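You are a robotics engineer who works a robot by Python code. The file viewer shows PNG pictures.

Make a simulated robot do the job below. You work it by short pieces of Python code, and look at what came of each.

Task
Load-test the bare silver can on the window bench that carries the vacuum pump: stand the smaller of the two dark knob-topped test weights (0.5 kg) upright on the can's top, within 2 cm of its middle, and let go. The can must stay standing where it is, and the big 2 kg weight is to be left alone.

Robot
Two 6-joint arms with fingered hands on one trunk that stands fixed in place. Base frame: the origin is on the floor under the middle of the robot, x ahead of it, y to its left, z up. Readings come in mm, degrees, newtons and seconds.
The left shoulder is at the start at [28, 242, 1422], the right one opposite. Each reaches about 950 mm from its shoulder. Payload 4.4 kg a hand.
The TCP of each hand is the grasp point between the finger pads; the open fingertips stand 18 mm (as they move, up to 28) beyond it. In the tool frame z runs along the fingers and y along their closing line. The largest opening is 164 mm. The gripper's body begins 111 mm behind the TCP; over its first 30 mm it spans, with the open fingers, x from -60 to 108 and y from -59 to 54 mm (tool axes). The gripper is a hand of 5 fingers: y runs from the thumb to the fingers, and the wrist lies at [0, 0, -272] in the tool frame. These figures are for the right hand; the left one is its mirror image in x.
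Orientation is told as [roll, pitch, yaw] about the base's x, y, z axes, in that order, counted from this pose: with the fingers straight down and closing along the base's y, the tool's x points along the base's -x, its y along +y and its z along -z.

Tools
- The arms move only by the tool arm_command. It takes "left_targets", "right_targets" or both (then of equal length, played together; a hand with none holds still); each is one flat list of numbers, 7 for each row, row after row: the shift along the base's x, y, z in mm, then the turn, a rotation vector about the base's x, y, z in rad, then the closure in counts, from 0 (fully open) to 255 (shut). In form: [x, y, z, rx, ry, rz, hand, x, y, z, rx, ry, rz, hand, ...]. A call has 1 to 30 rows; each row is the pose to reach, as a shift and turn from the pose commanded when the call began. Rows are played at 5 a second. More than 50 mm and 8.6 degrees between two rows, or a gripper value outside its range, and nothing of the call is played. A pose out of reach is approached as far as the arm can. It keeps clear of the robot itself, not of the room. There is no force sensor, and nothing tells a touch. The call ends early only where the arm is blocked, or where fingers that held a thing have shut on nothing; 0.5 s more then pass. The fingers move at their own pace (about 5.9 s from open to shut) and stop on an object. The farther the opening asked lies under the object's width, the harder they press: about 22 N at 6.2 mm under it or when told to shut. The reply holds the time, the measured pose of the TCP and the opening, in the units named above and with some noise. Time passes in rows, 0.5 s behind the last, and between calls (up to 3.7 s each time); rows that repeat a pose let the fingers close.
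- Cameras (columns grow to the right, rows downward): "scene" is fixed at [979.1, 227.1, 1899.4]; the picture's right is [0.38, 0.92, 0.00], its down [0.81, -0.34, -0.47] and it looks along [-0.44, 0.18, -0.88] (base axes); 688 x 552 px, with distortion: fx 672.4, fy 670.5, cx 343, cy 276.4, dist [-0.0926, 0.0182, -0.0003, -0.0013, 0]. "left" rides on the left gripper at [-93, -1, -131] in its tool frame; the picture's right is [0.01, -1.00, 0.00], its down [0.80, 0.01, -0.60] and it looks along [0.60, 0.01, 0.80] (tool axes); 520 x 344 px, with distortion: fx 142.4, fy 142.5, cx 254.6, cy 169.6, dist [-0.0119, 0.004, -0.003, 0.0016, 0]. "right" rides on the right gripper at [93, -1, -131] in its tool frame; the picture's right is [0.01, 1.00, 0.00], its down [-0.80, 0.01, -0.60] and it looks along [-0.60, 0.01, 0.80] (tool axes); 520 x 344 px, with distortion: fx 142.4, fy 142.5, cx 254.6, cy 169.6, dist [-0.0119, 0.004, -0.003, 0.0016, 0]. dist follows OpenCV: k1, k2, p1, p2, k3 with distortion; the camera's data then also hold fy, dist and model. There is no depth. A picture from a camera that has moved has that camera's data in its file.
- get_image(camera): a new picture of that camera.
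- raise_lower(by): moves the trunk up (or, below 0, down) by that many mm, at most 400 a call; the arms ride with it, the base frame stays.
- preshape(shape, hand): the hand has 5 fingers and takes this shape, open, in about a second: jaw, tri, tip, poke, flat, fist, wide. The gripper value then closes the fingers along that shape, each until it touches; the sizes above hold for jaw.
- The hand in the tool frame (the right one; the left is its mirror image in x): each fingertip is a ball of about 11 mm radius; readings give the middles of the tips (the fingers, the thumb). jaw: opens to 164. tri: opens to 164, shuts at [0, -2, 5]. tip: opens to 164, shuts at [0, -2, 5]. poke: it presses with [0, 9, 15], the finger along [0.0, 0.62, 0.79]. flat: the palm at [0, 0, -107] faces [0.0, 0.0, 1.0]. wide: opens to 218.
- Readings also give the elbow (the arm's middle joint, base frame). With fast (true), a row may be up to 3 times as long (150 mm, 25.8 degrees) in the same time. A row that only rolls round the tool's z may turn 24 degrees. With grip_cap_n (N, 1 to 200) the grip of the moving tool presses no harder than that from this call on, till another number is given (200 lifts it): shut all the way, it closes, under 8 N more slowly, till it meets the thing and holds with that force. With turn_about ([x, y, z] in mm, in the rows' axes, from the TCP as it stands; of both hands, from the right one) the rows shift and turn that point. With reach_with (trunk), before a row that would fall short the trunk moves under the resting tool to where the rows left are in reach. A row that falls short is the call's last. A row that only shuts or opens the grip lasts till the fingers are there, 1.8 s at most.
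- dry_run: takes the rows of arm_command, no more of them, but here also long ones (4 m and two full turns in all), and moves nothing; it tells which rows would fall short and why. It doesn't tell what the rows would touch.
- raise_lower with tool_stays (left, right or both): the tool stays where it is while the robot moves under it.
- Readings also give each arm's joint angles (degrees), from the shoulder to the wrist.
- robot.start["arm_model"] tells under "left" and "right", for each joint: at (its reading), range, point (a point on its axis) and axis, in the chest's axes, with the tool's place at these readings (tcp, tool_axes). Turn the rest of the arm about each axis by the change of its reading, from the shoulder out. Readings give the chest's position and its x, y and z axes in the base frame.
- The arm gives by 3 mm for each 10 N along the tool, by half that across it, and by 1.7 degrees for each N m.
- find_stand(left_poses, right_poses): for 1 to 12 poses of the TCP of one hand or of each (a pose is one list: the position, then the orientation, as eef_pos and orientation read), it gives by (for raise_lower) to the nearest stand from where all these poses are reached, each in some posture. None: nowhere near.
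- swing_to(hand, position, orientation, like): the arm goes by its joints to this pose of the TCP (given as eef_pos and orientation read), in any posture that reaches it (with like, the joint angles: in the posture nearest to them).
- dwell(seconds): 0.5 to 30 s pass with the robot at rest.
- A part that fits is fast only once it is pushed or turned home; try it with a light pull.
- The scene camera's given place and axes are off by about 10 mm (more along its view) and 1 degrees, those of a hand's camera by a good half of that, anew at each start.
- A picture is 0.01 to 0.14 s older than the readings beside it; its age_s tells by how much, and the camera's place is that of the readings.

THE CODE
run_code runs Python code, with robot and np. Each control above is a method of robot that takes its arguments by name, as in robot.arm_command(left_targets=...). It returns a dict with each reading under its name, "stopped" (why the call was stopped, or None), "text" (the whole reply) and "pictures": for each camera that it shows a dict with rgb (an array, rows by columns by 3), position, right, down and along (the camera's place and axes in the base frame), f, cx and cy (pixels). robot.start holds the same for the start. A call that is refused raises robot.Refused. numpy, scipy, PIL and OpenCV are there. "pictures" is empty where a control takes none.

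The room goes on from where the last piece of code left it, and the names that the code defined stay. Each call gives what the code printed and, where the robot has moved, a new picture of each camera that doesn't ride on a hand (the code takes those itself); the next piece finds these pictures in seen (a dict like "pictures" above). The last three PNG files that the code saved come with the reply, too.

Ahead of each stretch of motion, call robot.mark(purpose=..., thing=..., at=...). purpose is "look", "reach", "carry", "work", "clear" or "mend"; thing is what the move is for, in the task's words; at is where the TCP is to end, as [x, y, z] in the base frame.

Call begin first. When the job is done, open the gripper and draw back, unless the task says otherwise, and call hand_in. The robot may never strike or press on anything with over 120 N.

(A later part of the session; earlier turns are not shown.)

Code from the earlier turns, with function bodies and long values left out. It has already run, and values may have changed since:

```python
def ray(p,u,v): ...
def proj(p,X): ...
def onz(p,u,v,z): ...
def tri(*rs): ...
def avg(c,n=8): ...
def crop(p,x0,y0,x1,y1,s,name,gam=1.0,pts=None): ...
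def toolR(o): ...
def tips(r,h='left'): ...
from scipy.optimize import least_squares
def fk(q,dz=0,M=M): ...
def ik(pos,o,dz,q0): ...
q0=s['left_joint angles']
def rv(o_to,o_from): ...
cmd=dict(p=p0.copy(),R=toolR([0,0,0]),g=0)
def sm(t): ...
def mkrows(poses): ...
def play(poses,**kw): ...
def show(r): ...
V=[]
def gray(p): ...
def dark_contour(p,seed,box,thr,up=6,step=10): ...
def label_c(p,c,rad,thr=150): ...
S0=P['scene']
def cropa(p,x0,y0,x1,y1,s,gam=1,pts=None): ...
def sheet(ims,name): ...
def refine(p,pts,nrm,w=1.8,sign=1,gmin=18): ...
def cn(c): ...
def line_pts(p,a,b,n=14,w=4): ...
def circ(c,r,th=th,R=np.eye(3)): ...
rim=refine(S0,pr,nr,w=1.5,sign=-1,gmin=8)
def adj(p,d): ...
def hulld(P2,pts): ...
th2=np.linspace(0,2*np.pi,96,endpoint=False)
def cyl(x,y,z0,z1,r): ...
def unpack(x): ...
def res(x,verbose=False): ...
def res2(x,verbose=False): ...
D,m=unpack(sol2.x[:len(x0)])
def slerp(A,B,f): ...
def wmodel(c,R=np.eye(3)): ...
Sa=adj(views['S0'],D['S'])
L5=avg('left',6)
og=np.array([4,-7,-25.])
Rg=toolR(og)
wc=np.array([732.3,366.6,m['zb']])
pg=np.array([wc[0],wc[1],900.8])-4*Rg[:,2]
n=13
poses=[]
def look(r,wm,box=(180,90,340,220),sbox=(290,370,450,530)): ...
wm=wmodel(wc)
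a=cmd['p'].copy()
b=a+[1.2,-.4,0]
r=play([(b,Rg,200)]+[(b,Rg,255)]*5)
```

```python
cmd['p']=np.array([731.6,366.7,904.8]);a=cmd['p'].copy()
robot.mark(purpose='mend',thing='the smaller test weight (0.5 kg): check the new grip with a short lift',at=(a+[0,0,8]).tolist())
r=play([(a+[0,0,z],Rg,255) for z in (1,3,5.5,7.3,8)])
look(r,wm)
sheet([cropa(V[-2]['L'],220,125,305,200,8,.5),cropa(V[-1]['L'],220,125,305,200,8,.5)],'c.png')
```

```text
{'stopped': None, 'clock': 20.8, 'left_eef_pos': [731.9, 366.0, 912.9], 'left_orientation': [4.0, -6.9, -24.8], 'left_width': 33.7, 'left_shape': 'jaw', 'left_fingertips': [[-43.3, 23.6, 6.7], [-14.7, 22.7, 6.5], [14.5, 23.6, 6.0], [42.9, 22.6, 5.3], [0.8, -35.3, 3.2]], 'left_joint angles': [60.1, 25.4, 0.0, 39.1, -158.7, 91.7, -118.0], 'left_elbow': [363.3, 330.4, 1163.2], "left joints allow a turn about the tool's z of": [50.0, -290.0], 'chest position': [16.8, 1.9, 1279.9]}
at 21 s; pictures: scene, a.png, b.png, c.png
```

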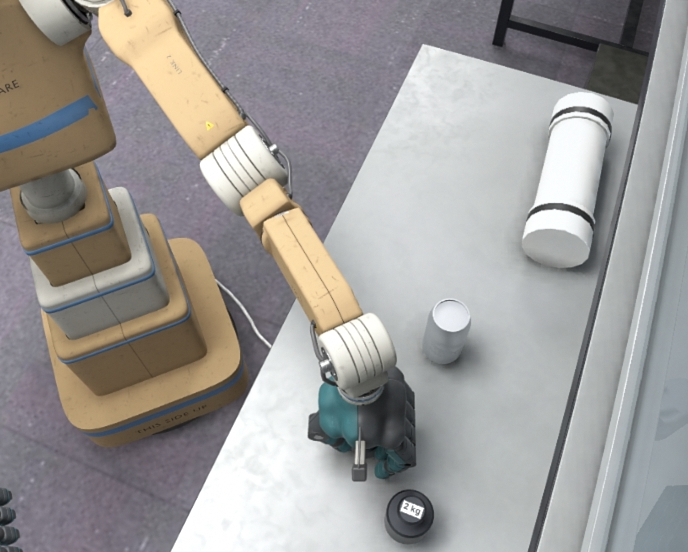

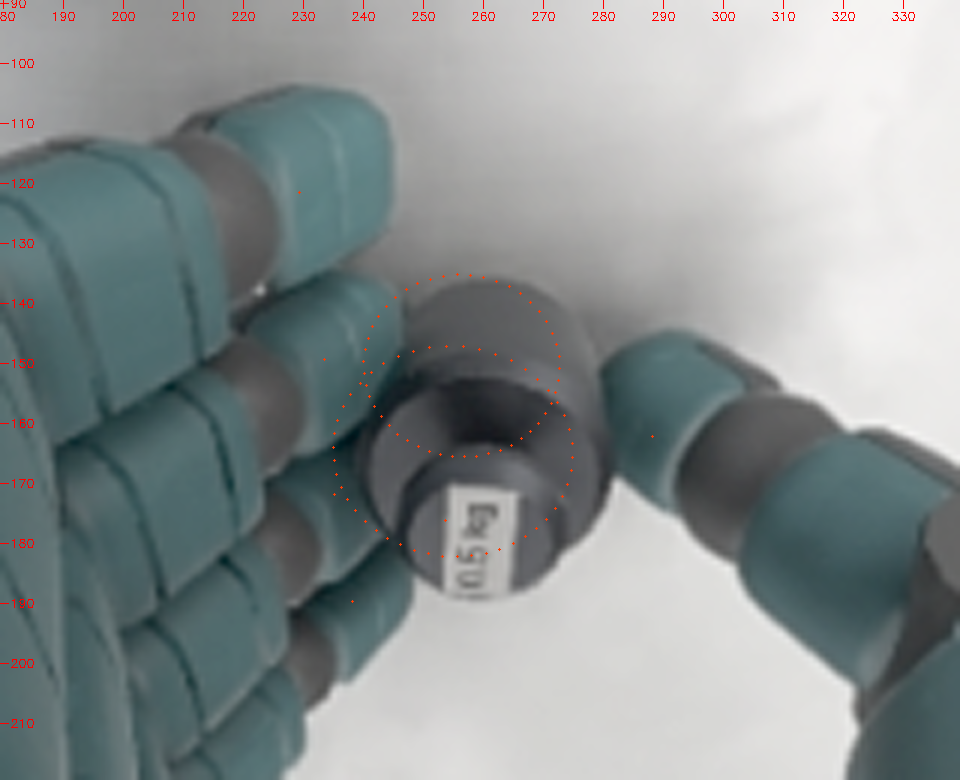

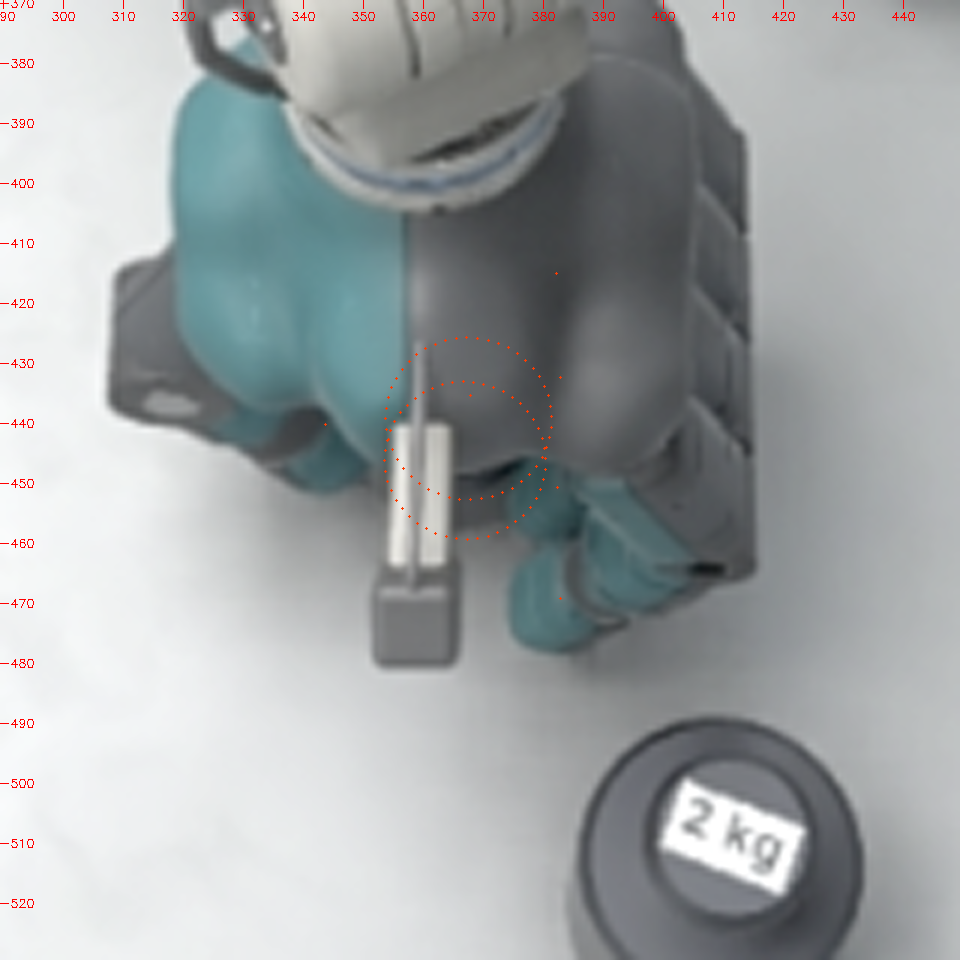

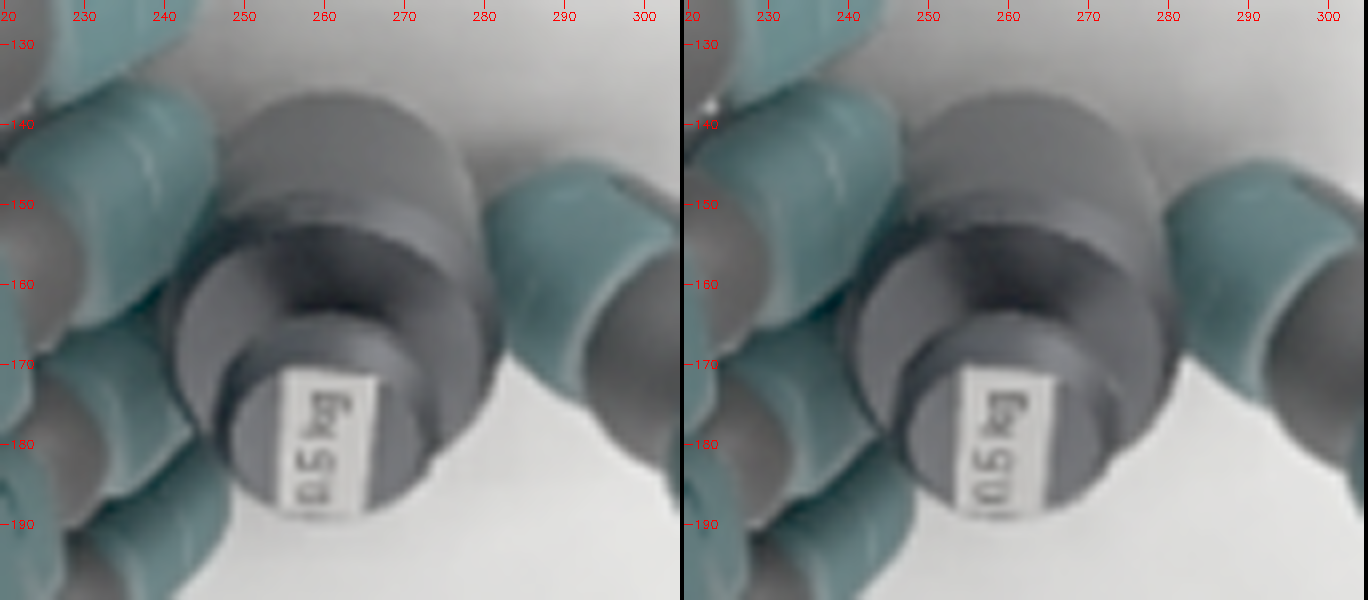

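```python
iG=len(V)-2
a=cmd['p'].copy();B=np.array([a,a+[0,0,130],[675,430,1092],[620,551,1078]])
n=20;poses=[]
for i in range(1,n+1):
    t=sm(i/n);p=(1-t)**3*B[0]+3*t*(1-t)**2*B[1]+3*t*t*(1-t)*B[2]+t**3*B[3]
    poses.append((p,Rg,255))
d=robot.dry_run(left_targets=mkrows(poses));print(d['text'])
if 'fall short' not in d['text']:
    robot.mark(purpose='carry',thing='the smaller test weight (0.5 kg), to the top of the silver can',at=B[3].tolist())
    r=play(poses)
    V.append(dict(r=r,L=avg('left',8),S=avg('scene',8)))
    cm=circ([m['cx'],m['cy'],m['cz']],m['cr'])
    crop(V[-1]['L'],200,100,320,200,9,'a.png',0.8,proj(adj(V[-1]['L'],D['L']),cm))
    crop(V[-1]['S'],380,230,540,380,6,'b.png',0.8,proj(Sa,tips(r)))
    sheet([cropa(V[iG]['L'],220,110,305,200,8,.5),cropa(V[-1]['L'],220,110,305,200,8,.5)],'c.png')
```

```text
every row is in reach
left fingertips at the last pose, as now bent (base frame): [[671.0, 553.0, 1078.0], [645.0, 565.0, 1075.0], [619.0, 577.0, 1072.0], [593.0, 589.0, 1068.0], [608.0, 518.0, 1072.0]]
{'stopped': None, 'clock': 25.1, 'left_eef_pos': [621.5, 551.1, 1078.7], 'left_orientation': [3.9, -7.0, -24.8], 'left_width': 33.8, 'left_shape': 'jaw', 'left_fingertips': [[-43.3, 23.6, 6.7], [-14.7, 22.7, 6.5], [14.5, 23.6, 6.0], [42.9, 22.6, 5.3], [0.8, -35.3, 3.2]], 'left_joint angles': [53.1, 52.7, 0.0, 61.4, -136.8, 112.9, -123.0], 'left_elbow': [286.3, 480.4, 1206.9], "left joints allow a turn about the tool's z of": [40.0, -290.0], 'chest position': [14.9, 4.1, 1279.5]}
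at 25 s; pictures: scene, a.png, b.png, c.png
```

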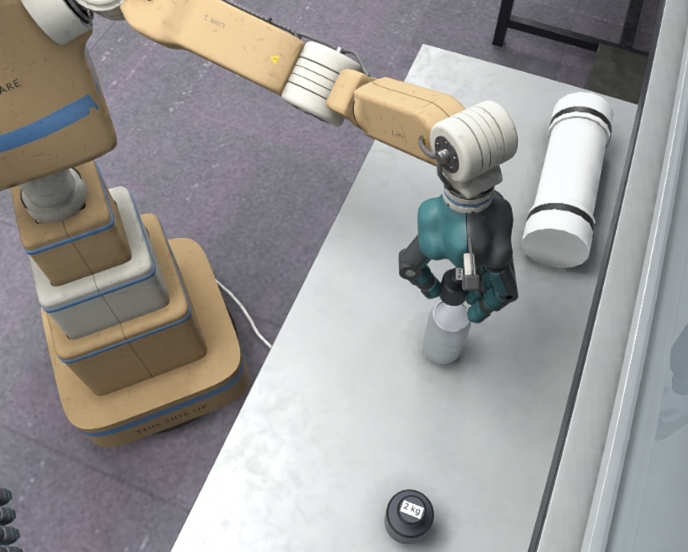

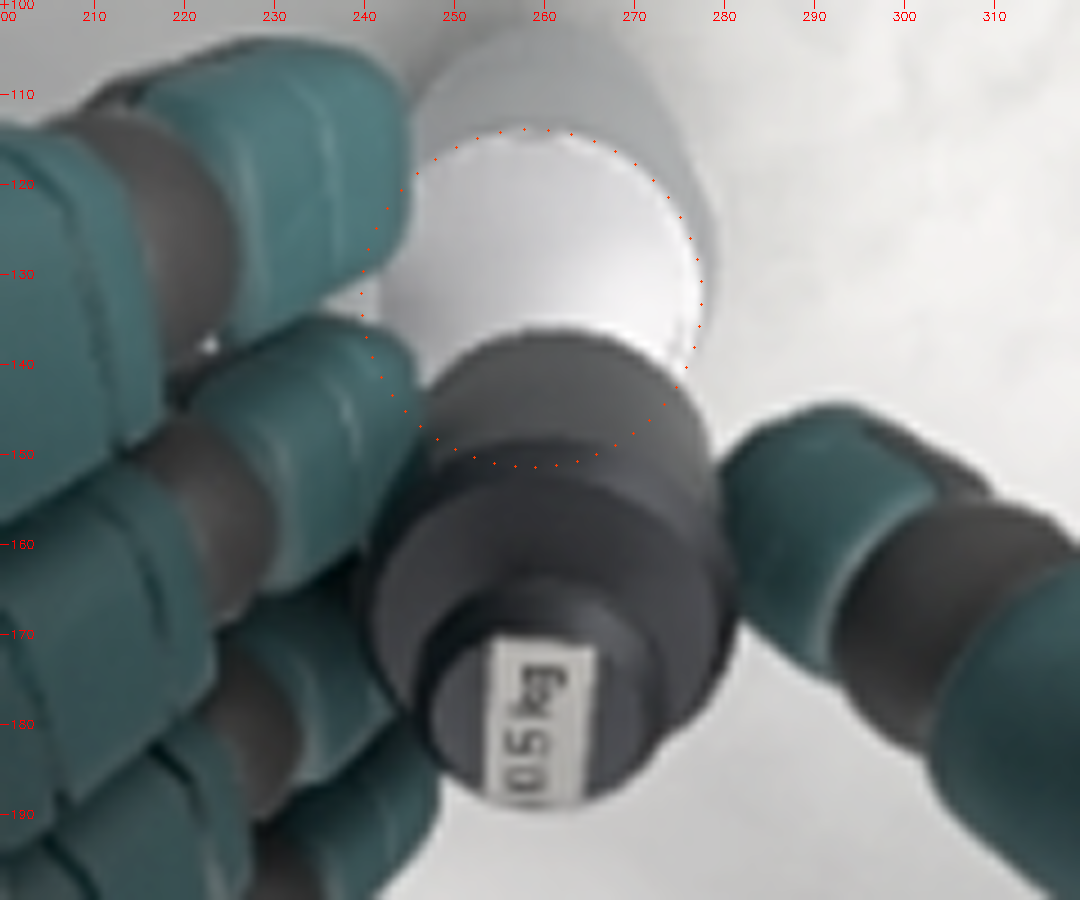

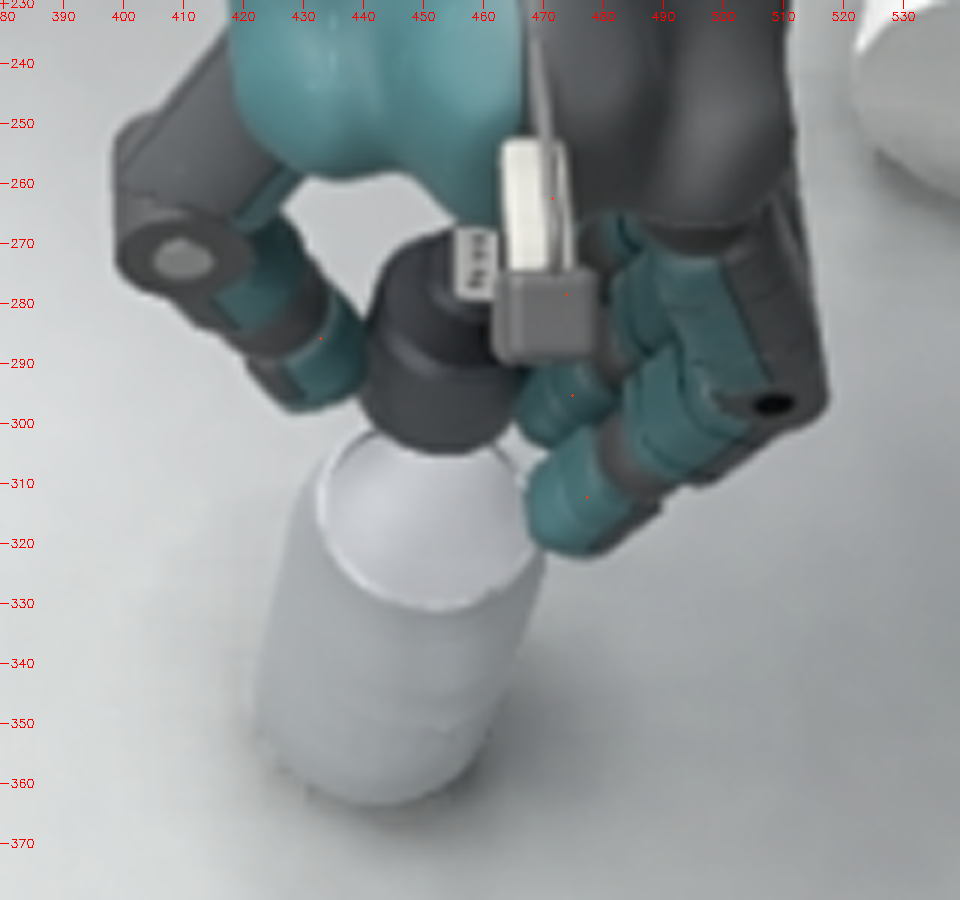

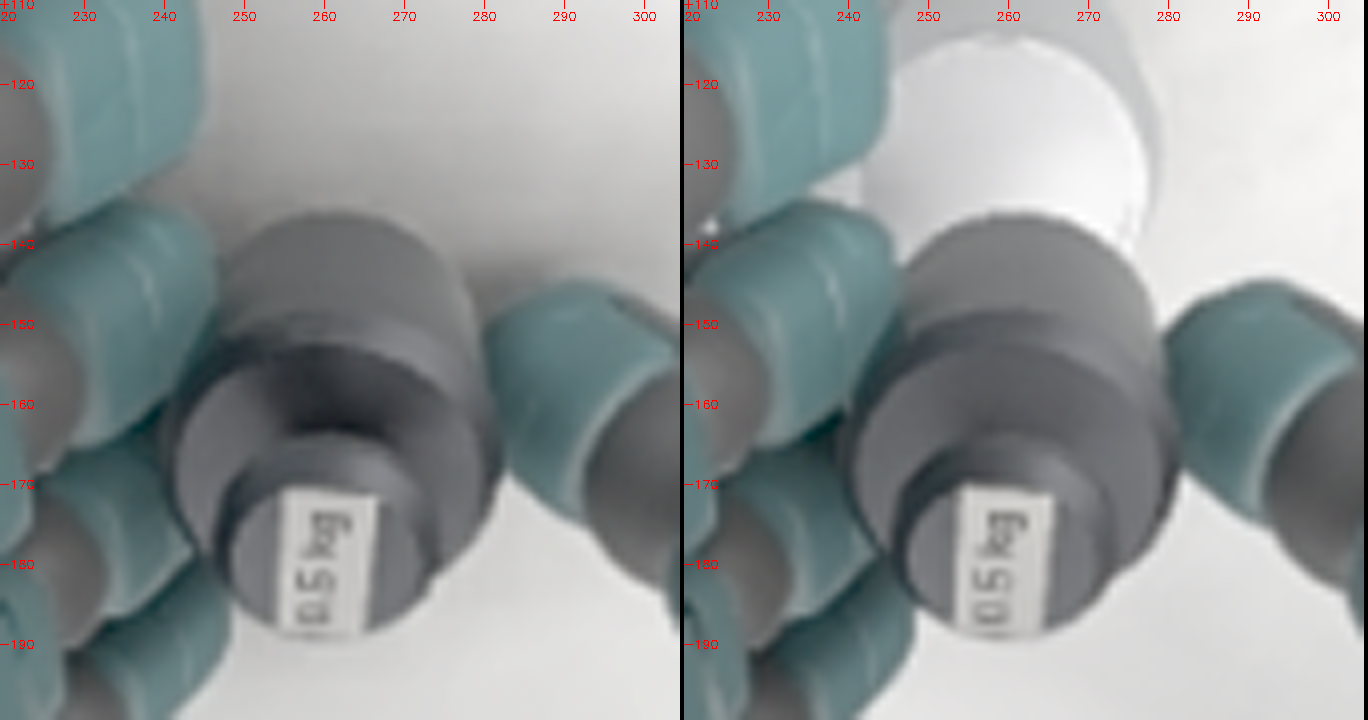

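```python
def fitpair(v,guess_w,plot=True):
    La=adj(v['L'],D['L']);Sv=dict(Sa);Sv['rgb']=v['S']['rgb']
    def edges(p,c,r,keep,sign,gmin=6,w=1.6):
        pr=proj(p,circ(c,r,th2));nr=pr-pr.mean(0);nr/=np.linalg.norm(nr,axis=1)[:,None];k=keep(pr,nr)
        return refine(p,pr[k],nr[k],w=w,sign=sign,gmin=gmin)
    return La,Sv,edges
v=V[-1];tcp=np.array(v['r']['left_eef_pos']);gw=tcp+[-1.3,-4.1,-25.7]
La,Sv,edges=fitpair(v,gw)
cg=[m['cx'],m['cy'],m['cz']]
rimL=edges(La,cg,m['cr'],lambda p,n:(p[:,0]>247)&(p[:,1]<136),-1)
wbL=edges(La,gw,m['sr'],lambda p,n:n[:,1]<-.65,1,w=2.2)
wbS=edges(Sv,gw,m['sr'],lambda p,n:n[:,1]>.55,1,w=2.5)
print(len(rimL),len(wbL),len(wbS))
f=lambda x:np.r_[hulld(proj(La,circ(x[:3],x[3],th2)),rimL),hulld(proj(Sa,circ(x[:3],x[3],th2)),rim)]
fc=least_squares(f,cg+[m['cr']]);print('can',fc.x,np.std(fc.fun))
f=lambda x:np.r_[hulld(proj(La,circ(x[:3],m['sr'],th2)),wbL),hulld(proj(Sa,circ(x[:3],m['sr'],th2)),wbS)]
fw=least_squares(f,gw);print('weight bottom',fw.x,np.std(fw.fun),gw)
print('label',tri(ray(La,259.6,179.2),ray(Sa,459.3,273.3)))
# same bottom edge when it stood on the bench
Lg=adj(V[iG]['L'],D['L']);wg=edges(Lg,[730.5,362.7,m['zb']],m['sr'],lambda p,n:n[:,1]<-.65,1,w=2.2)
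print('at grasp',least_squares(lambda x:hulld(proj(Lg,circ([x[0],x[1],m['zb']],m['sr'],th2)),wg),[730,362]).x,onz(Lg,260.4,179.4,m['zb']+m['sH']))
sheet([cropa(La,225,95,295,195,9,1,np.vstack([rimL,wbL,proj(La,circ(fc.x[:3],fc.x[3]))[::2]])),cropa(Sv,415,255,490,370,8,.8,np.vstack([wbS,proj(Sa,wmodel(fw.x))[::2]]))],'a.png')
crop(V[1]['S'],425,290,478,338,18,'b.png',1.5)
```

```text
35 24 28
can [ 628.22  547.32 1000.99   28.16] 0.2490149594939239
weight bottom [ 621.01  545.68 1057.54] 0.12192426012132469 [ 620.2  547.  1053. ]
label (array([ 623.45,  545.38, 1115.92]), [np.float64(0.6692830530841155), np.float64(0.6692830530839604)])
at grasp [731.68 362.37] [732.06 362.03 936.56]
at 25 s; pictures: a.png, b.png
```

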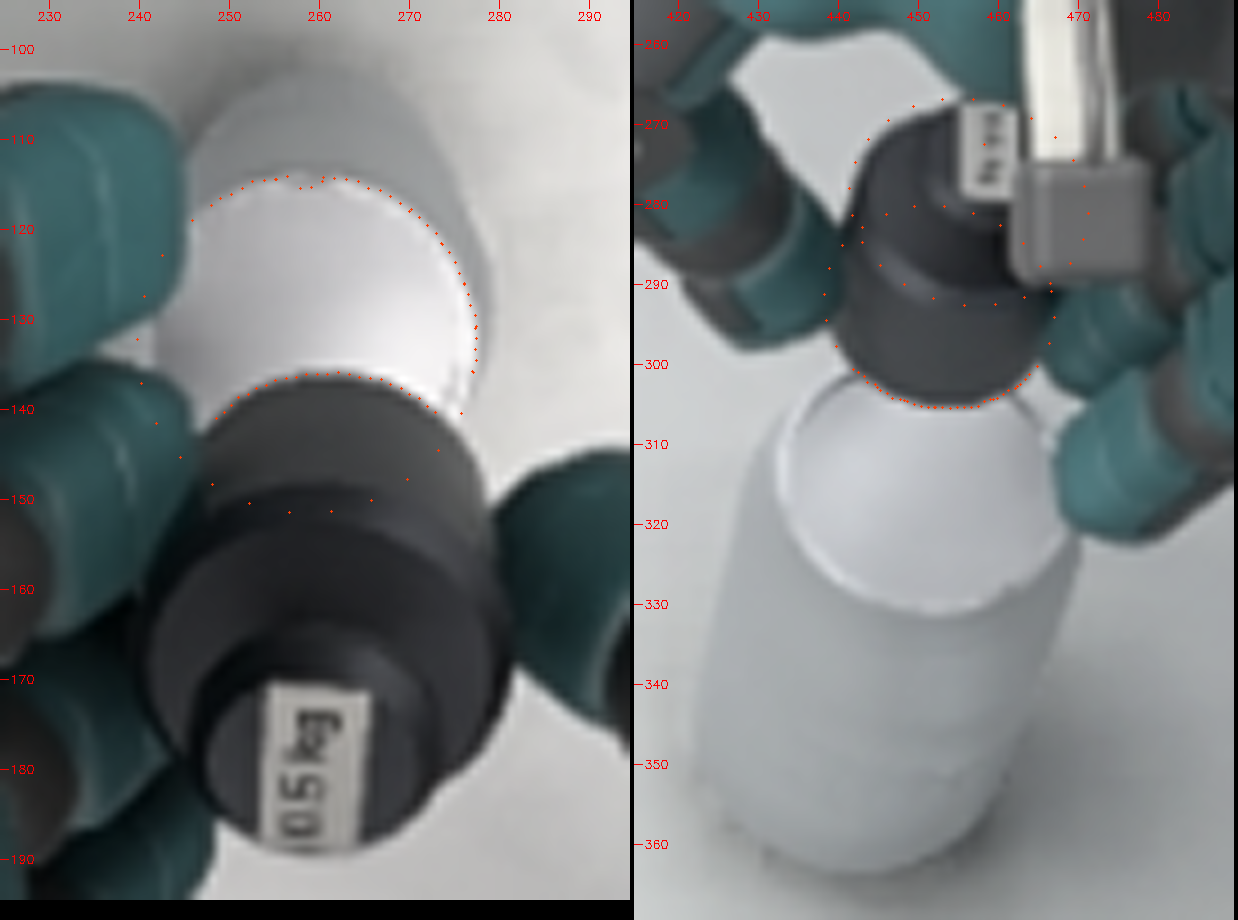

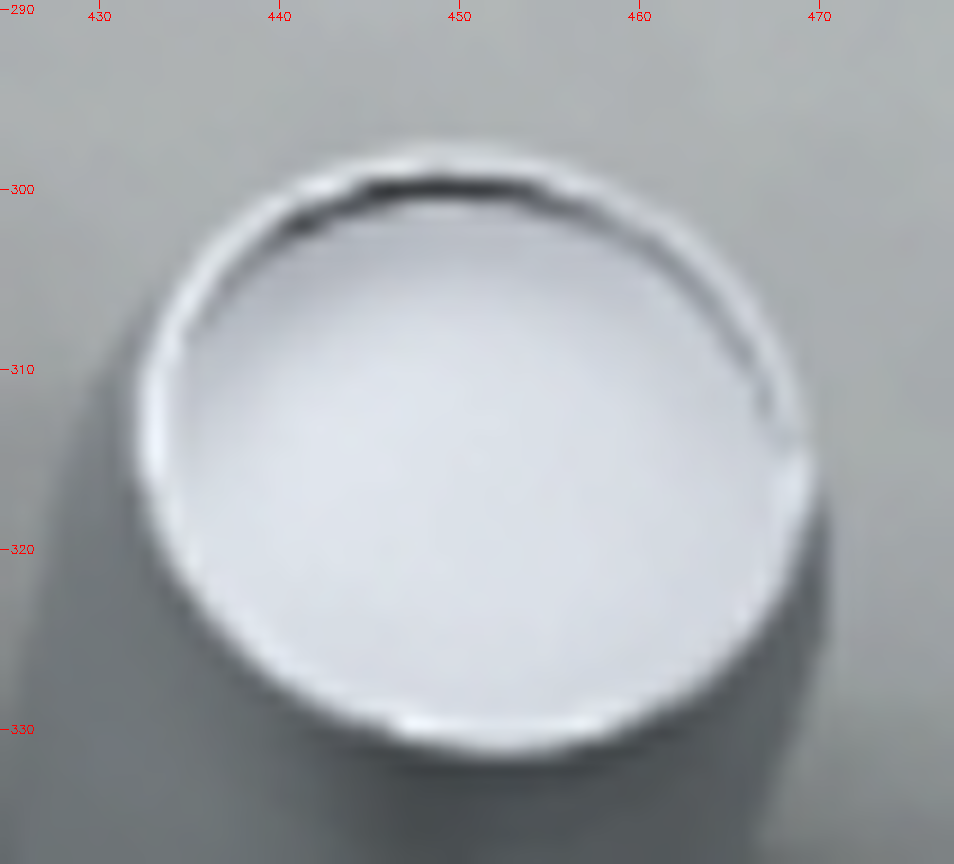

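```python
iH=len(V)-1
a=cmd['p'].copy();b=a+[6.6,1.6,-49];n=8;poses=[]
for i in range(1,n+1):
    t=i/n;p=a+sm(t/.6)*(b-a);p[2]=a[2]+sm(t)*(b[2]-a[2]);poses.append((p,Rg,255))
robot.mark(purpose='carry',thing='the smaller test weight (0.5 kg), down onto the top of the silver can',at=b.round(1).tolist())
r=play(poses);print(cmd['p'],r['chest axes'],V[iH]['r']['chest axes'],V[iG]['r']['chest axes'],V[iG+1]['r']['chest axes'])
V.append(dict(r=r,L=avg('left',8),S=avg('scene',8)))
v=V[-1];tcp2=np.array(r['left_eef_pos']);gw=fw.x+tcp2-tcp
La,Sv,edges=fitpair(v,gw)
sheet([cropa(La,225,100,295,195,9,1),cropa(La,225,100,295,195,9,1,proj(La,np.vstack([circ(fc.x[:3],fc.x[3]),circ(gw,m['sr'])])))],'a.png')
sheet([cropa(Sv,415,270,490,370,9,.8),cropa(Sv,415,270,490,370,9,.8,proj(Sa,np.vstack([circ(fc.x[:3],fc.x[3]),circ(gw,m['sr'])])))],'b.png')
```

```text
{'stopped': None, 'clock': 27.2, 'left_eef_pos': [628.0, 550.8, 1028.4], 'left_orientation': [3.9, -6.8, -24.9], 'left_width': 33.8, 'left_shape': 'jaw', 'left_fingertips': [[-43.3, 23.6, 6.7], [-14.7, 22.7, 6.5], [14.5, 23.6, 6.0], [42.9, 22.6, 5.3], [0.8, -35.3, 3.2]], 'left_joint angles': [50.0, 50.4, 0.0, 59.5, -138.4, 107.8, -124.1], 'left_elbow': [284.3, 472.8, 1184.1], "left joints allow a turn about the tool's z of": [40.0, -290.0], 'chest position': [15.0, 4.0, 1279.5]}
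[ 626.6  552.6 1029. ] [[0.9998, -0.0001, -0.0214], [0.0, 1.0, -0.0026], [0.0214, 0.0026, 0.9998]] [[0.9998, -0.0001, -0.0213], [0.0, 1.0, -0.0027], [0.0213, 0.0027, 0.9998]] [[0.9998, 0.0, -0.0217], [0.0, 1.0, -0.0009], [0.0217, 0.0009, 0.9998]] [[0.9998, 0.0, -0.0222], [0.0, 1.0, -0.0011], [0.0222, 0.0011, 0.9998]]
at 27 s; pictures: scene, a.png, b.png
```

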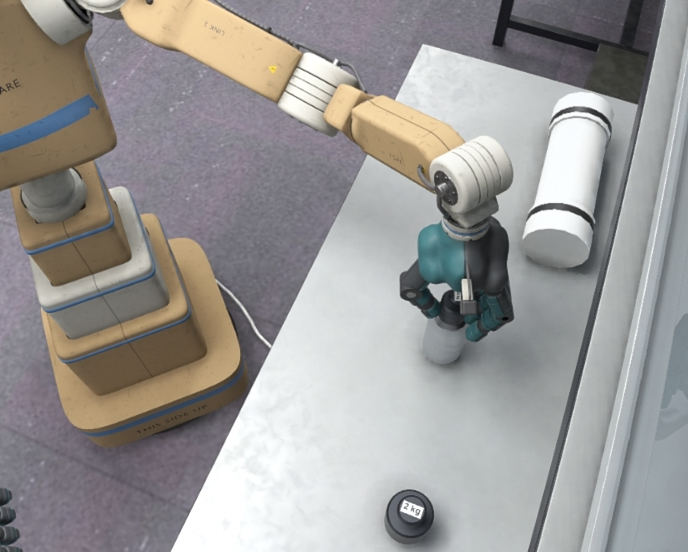

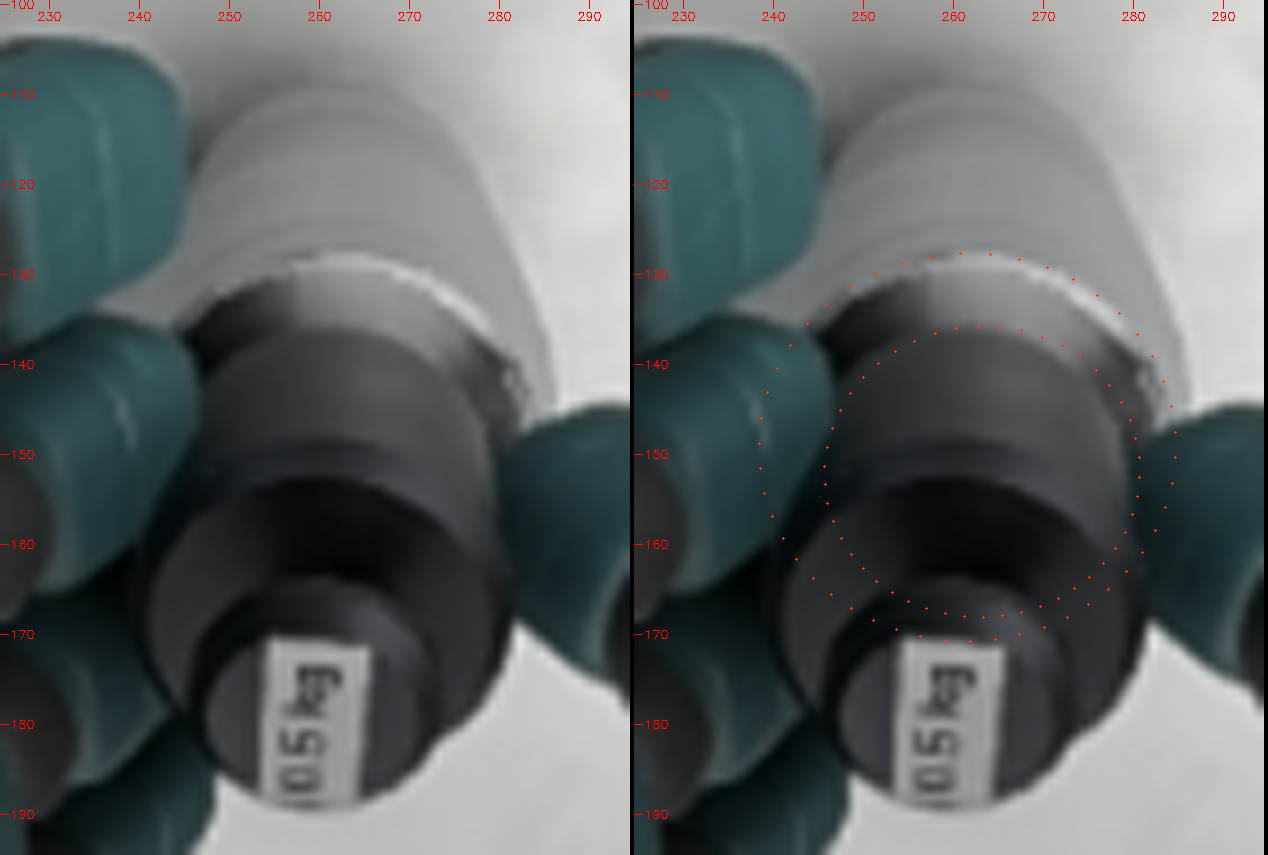

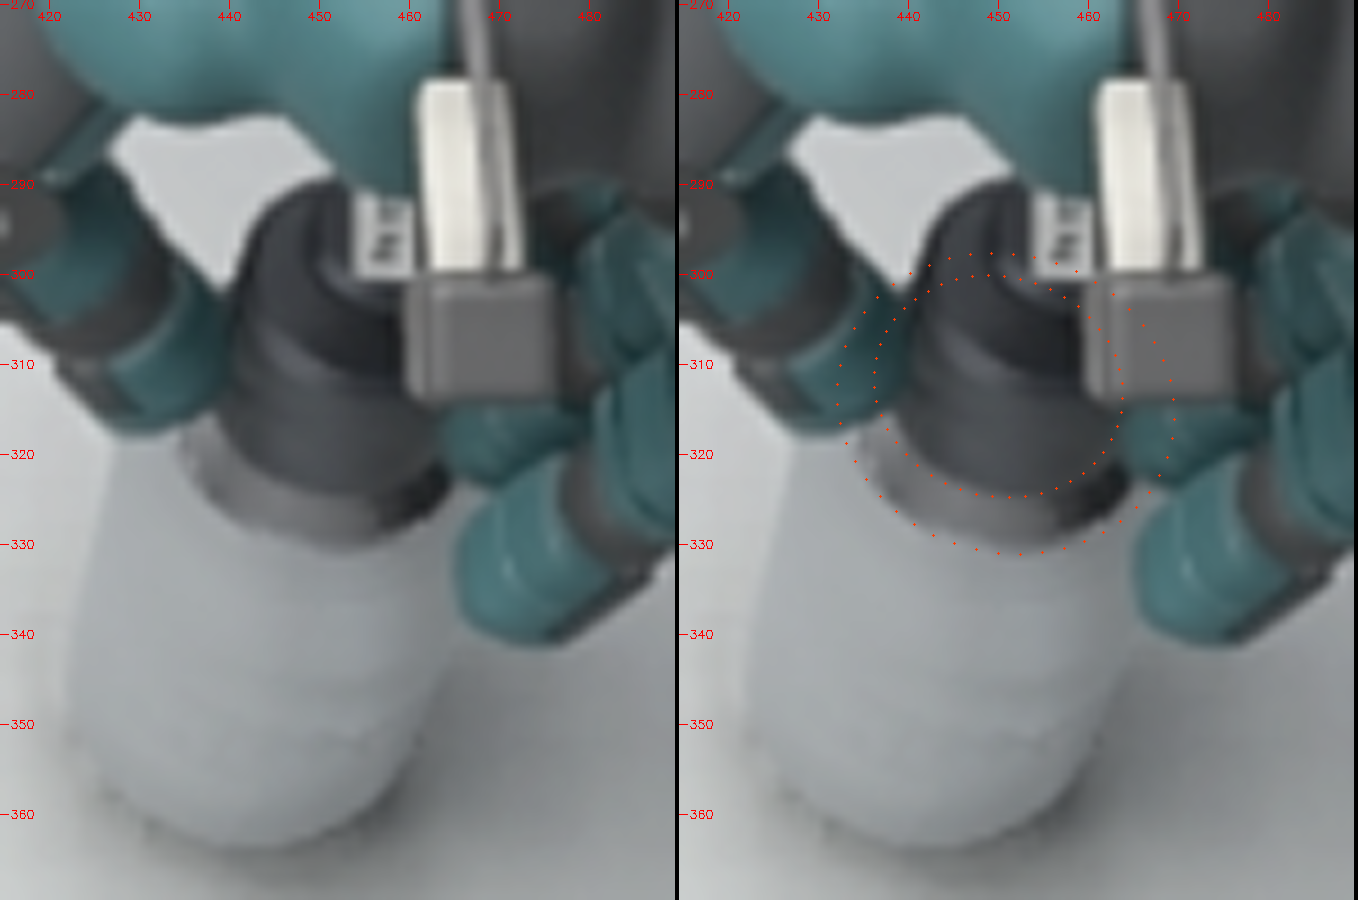

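```python
def gap(v,gw):
    La,Sv,edges=fitpair(v,gw)
    rl=edges(La,fc.x[:3],fc.x[3],lambda p,n:(p[:,0]>258)&(p[:,0]<279)&(p[:,1]<140),-1,w=2)
    ws=edges(Sv,gw,m['sr'],lambda p,n:(n[:,1]>.4)&(p[:,0]<457),1,w=2.5,gmin=4)
    w=least_squares(lambda x:np.r_[hulld(proj(La,circ(x,m['sr'],th2)),wbL),hulld(proj(Sa,circ(x,m['sr'],th2)),ws)],gw)
    c=least_squares(lambda x:np.r_[hulld(proj(La,circ(x[:3],x[3],th2)),rl),hulld(proj(Sa,circ(x[:3],x[3],th2)),rim)],fc.x)
    print(len(rl),len(ws),'weight',w.x,np.std(w.fun),'can',c.x,np.std(c.fun))
    # inner edge of the rim
    ri=edges(La,c.x[:3],c.x[3]-2,lambda p,n:(p[:,0]>246)&(p[:,1]<139),1,w=1.6,gmin=4)
    si=edges(Sv,c.x[:3],c.x[3]-2,lambda p,n:(p[:,1]>320)&(p[:,0]<464),1,w=1.6,gmin=4)
    c2=least_squares(lambda x:np.r_[hulld(proj(La,circ(x[:3],x[3],th2)),ri),hulld(proj(Sa,circ(x[:3],x[3],th2)),si),hulld(proj(Sa,circ(x[:3],x[4],th2)),rim)],np.r_[c.x[:3],26,28])
    print('inner',len(ri),len(si),c2.x,np.std(c2.fun))
    return w.x
gw2=gap(V[-1],gw)
print('label',tri(ray(La,259.6,179.2),ray(Sa,457.1,294.6)))
```

```text
14 22 weight [ 628.08  547.75 1006.38] 0.140306669117496 can [ 628.16  547.44 1000.71   28.16] 0.16515752046272902
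inner 27 30 [626.57 548.61 996.84  27.09  28.28] 0.3108482388194035
label (array([ 627.61,  548.79, 1060.48]), [np.float64(0.13756594331023217), np.float64(0.13756594330998761)])
at 27 s; pictures: none, as the robot has not moved
```

```python
iN=len(V)-1
a=cmd['p'].copy();b=a+[0,0,-6]
robot.mark(purpose='carry',thing='the smaller test weight (0.5 kg), down onto the top of the silver can',at=b.round(1).tolist())
r=play([(a+f*(b-a),Rg,255) for f in (.25,.58,.85,1)]);print(cmd['p'],r['chest axes'])
V.append(dict(r=r,L=avg('left',8),S=avg('scene',8)))
gw3=gap(V[-1],gw2+[0,0,-5])
sheet([cropa(V[k]['L'],225,100,295,195,9,.8) for k in (iN,-1)],'a.png')
sheet([cropa(V[k]['S'],415,270,490,370,9,.8) for k in (iN,-1)],'b.png')
```

```text
{'stopped': None, 'clock': 28.1, 'left_eef_pos': [628.0, 553.3, 1025.5], 'left_orientation': [4.0, -6.9, -24.9], 'left_width': 34.0, 'left_shape': 'jaw', 'left_fingertips': [[-43.3, 23.6, 6.7], [-14.7, 22.7, 6.5], [14.5, 23.6, 6.0], [42.9, 22.6, 5.3], [0.8, -35.3, 3.2]], 'left_joint angles': [49.6, 50.3, 0.0, 59.4, -138.5, 107.3, -124.2], 'left_elbow': [282.5, 476.5, 1180.6], "left joints allow a turn about the tool's z of": [40.0, -290.0], 'chest position': [13.3, 2.6, 1279.9]}
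[ 626.6  552.6 1023. ] [[0.9998, 0.0, -0.0207], [0.0, 1.0, -0.0021], [0.0207, 0.0021, 0.9998]]
14 23 weight [ 628.35  547.46 1006.19] 0.13355067779521146 can [ 628.93  546.78 1002.63   28.1 ] 0.13464470914042553
inner 25 27 [627.27 547.8  998.89  27.03  28.22] 0.30106290994245105
at 28 s; pictures: scene, a.png, b.png
```

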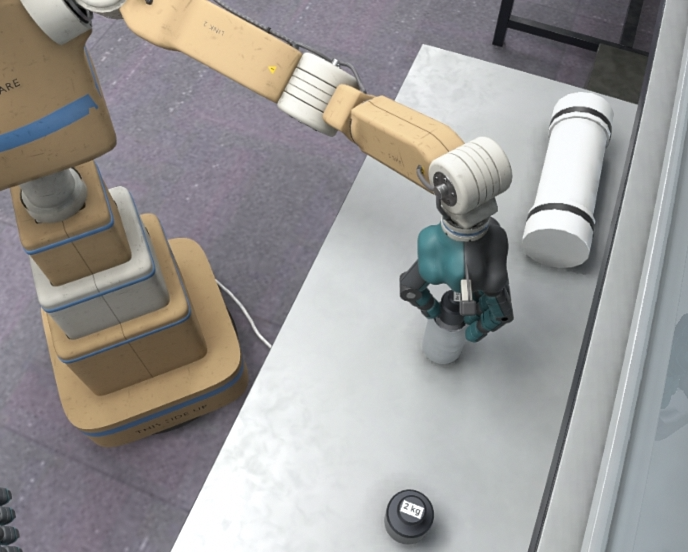

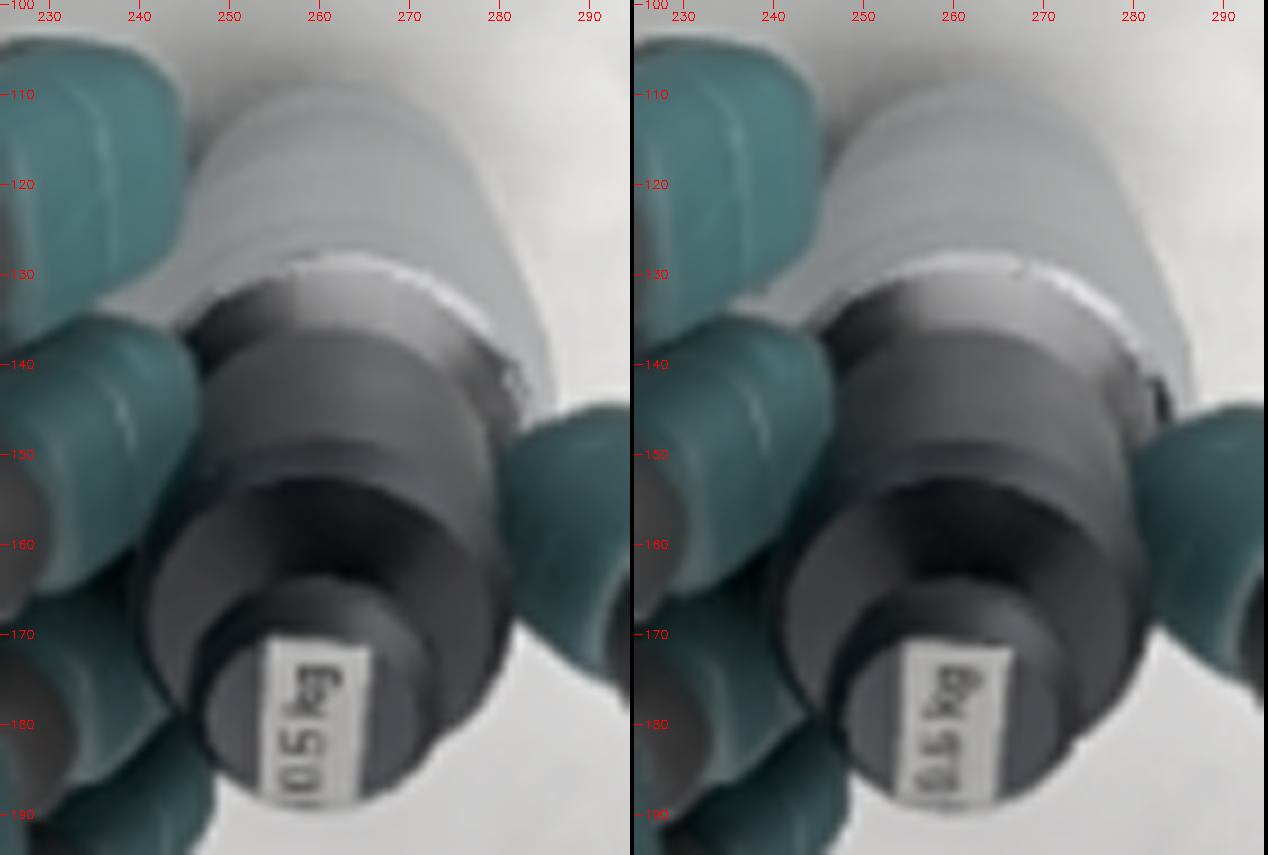

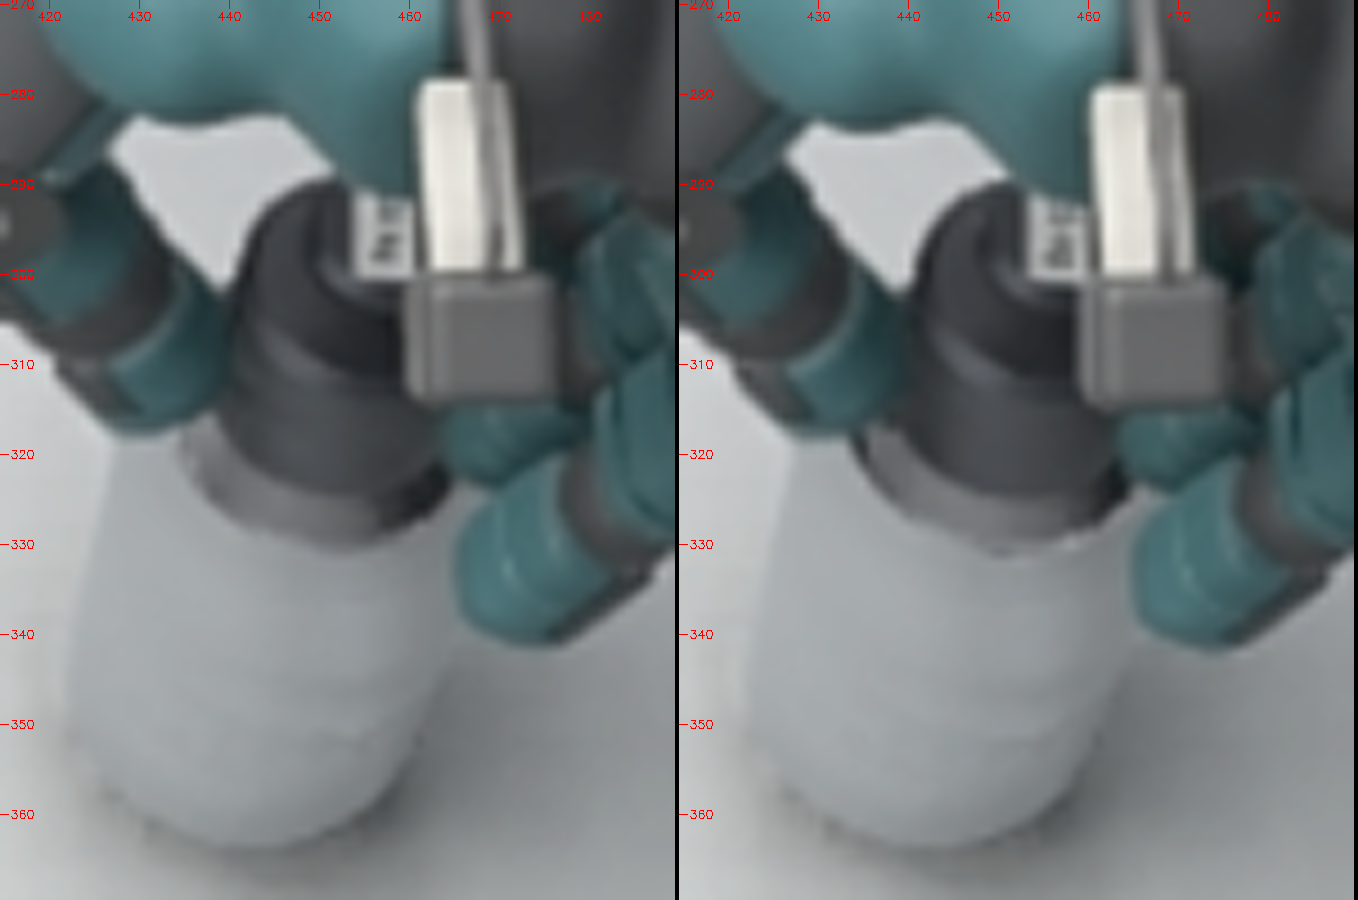

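```python
a=cmd['p'].copy();b=a+[0,0,1.5]
robot.mark(purpose='clear',thing='the smaller test weight (0.5 kg) standing on the silver can',at=b.round(1).tolist())
r=play([(b,Rg,200),(b,Rg,140)]);print(r['chest axes'])
V.append(dict(r=r,L=avg('left',6),S=avg('scene',6)))
sheet([cropa(V[-1]['L'],200,95,320,205,6,.8),cropa(V[-1]['S'],400,260,520,370,6,.8)],'a.png')
a=cmd['p'].copy()
for e,o in [([560,560,1130],[4,-16,-25]),([540,540,1135],[2,-20,-20]),([520,520,1135],[0,-20,-15])]:
    print(robot.dry_run(left_targets=mkrows([(a+[-2,0,55],toolR([4,-8,-25]),140),(np.array(e),toolR(o),140)]))['text'].split('\n')[0],ik(np.array(e)+[-9,-1,6],o,-140,q0))
```

```text
{'stopped': None, 'clock': 29.8, 'left_eef_pos': [627.6, 552.2, 1023.7], 'left_orientation': [3.9, -6.9, -24.9], 'left_width': 74.3, 'left_shape': 'jaw', 'left_fingertips': [[-42.7, 47.9, 7.6], [-14.5, 47.6, 7.2], [14.1, 48.3, 7.5], [42.9, 48.1, 7.0], [0.4, -51.5, 3.0]], 'left_joint angles': [49.5, 50.3, 0.0, 59.3, -138.3, 107.2, -124.3], 'left_elbow': [284.2, 474.1, 1179.5], "left joints allow a turn about the tool's z of": [40.0, -290.0], 'chest position': [13.5, 2.7, 1279.9]}
[[0.9998, 0.0, -0.0208], [0.0, 1.0, -0.0021], [0.0208, 0.0021, 0.9998]]
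every row is in reach (array([  39.53,   69.16,    0.  ,   79.09, -110.68,  107.38, -112.11]), np.float64(5.529043431267757e-13))
every row is in reach (array([  31.32,   76.52,    0.  ,   88.12,  -99.7 ,   99.34, -100.87]), np.float64(2.356242837272821e-13))
every row is in reach (array([ 26.56,  81.11,   0.  ,  94.56, -94.31,  95.7 , -91.44]), np.float64(2.4847841917397577e-13))
at 30 s; pictures: scene, a.png
```

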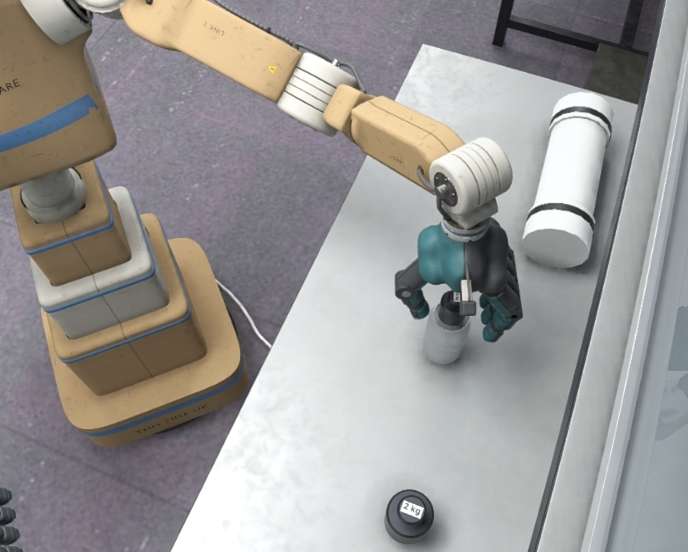

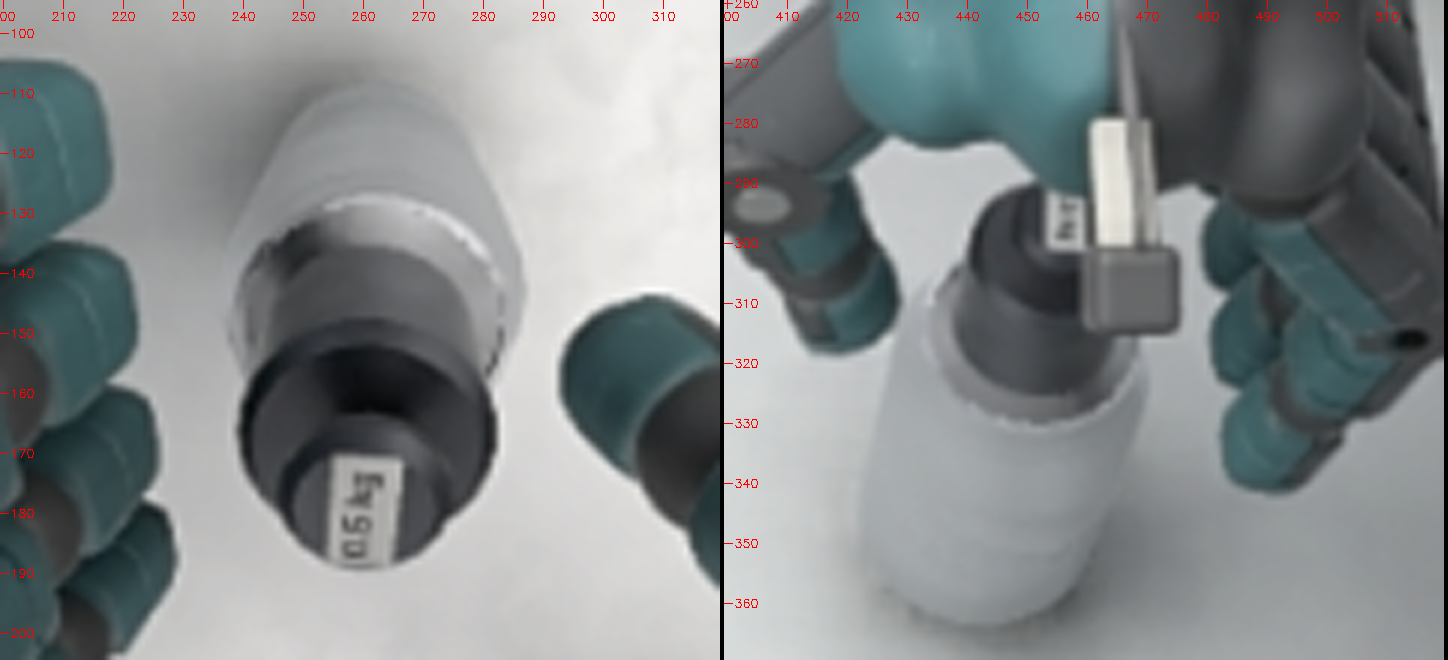

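```python
a=cmd['p'].copy();B=np.array([a,a+[0,0,85],[590,556,1140],[510,555,1140]]);Re=toolR([2,-20,-25])
n=14;poses=[]
for i in range(1,n+1):
    t=sm(i/n);p=(1-t)**3*B[0]+3*t*(1-t)**2*B[1]+3*t*t*(1-t)*B[2]+t**3*B[3]
    poses.append((p,slerp(Rg,Re,t),max(0,140-11*i)))
d=robot.dry_run(left_targets=mkrows(poses));print(d['text'])
if 'fall short' not in d['text']:
    robot.mark(purpose='clear',thing='the smaller test weight (0.5 kg) standing on the silver can',at=B[3].tolist())
    r=play(poses)
    V.append(dict(r=r,L=avg('left',6),S=avg('scene',6)))
    sheet([cropa(S0,405,270,495,375,7,.8),cropa(V[-1]['S'],405,270,495,375,7,.8,rim)],'a.png')
    sheet([cropa(S0,370,475,450,550,6,.8),cropa(V[-1]['S'],370,475,450,550,6,.8)],'b.png')
    crop(V[-1]['L'],160,0,400,200,4,'c.png',.8)
```

```text
every row is in reach
left fingertips at the last pose, as now bent (base frame): [[570.0, 580.0, 1149.0], [546.0, 591.0, 1139.0], [522.0, 602.0, 1130.0], [497.0, 614.0, 1120.0], [491.0, 506.0, 1135.0]]
{'stopped': None, 'clock': 33.1, 'left_eef_pos': [512.0, 554.6, 1140.1], 'left_orientation': [2.0, -19.8, -24.8], 'left_width': 161.5, 'left_shape': 'jaw', 'left_fingertips': [[-42.7, 92.6, 5.8], [-14.2, 92.1, 5.7], [13.8, 91.5, 6.2], [43.1, 92.4, 6.3], [0.7, -96.0, 2.2]], 'left_joint angles': [23.2, 86.9, 0.0, 90.1, -88.1, 91.5, -106.4], 'left_elbow': [107.2, 587.7, 1283.0], "left joints allow a turn about the tool's z of": [60.0, -280.0], 'chest position': [11.2, 4.5, 1280.4]}
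at 33 s; pictures: scene, a.png, b.png, c.png
```

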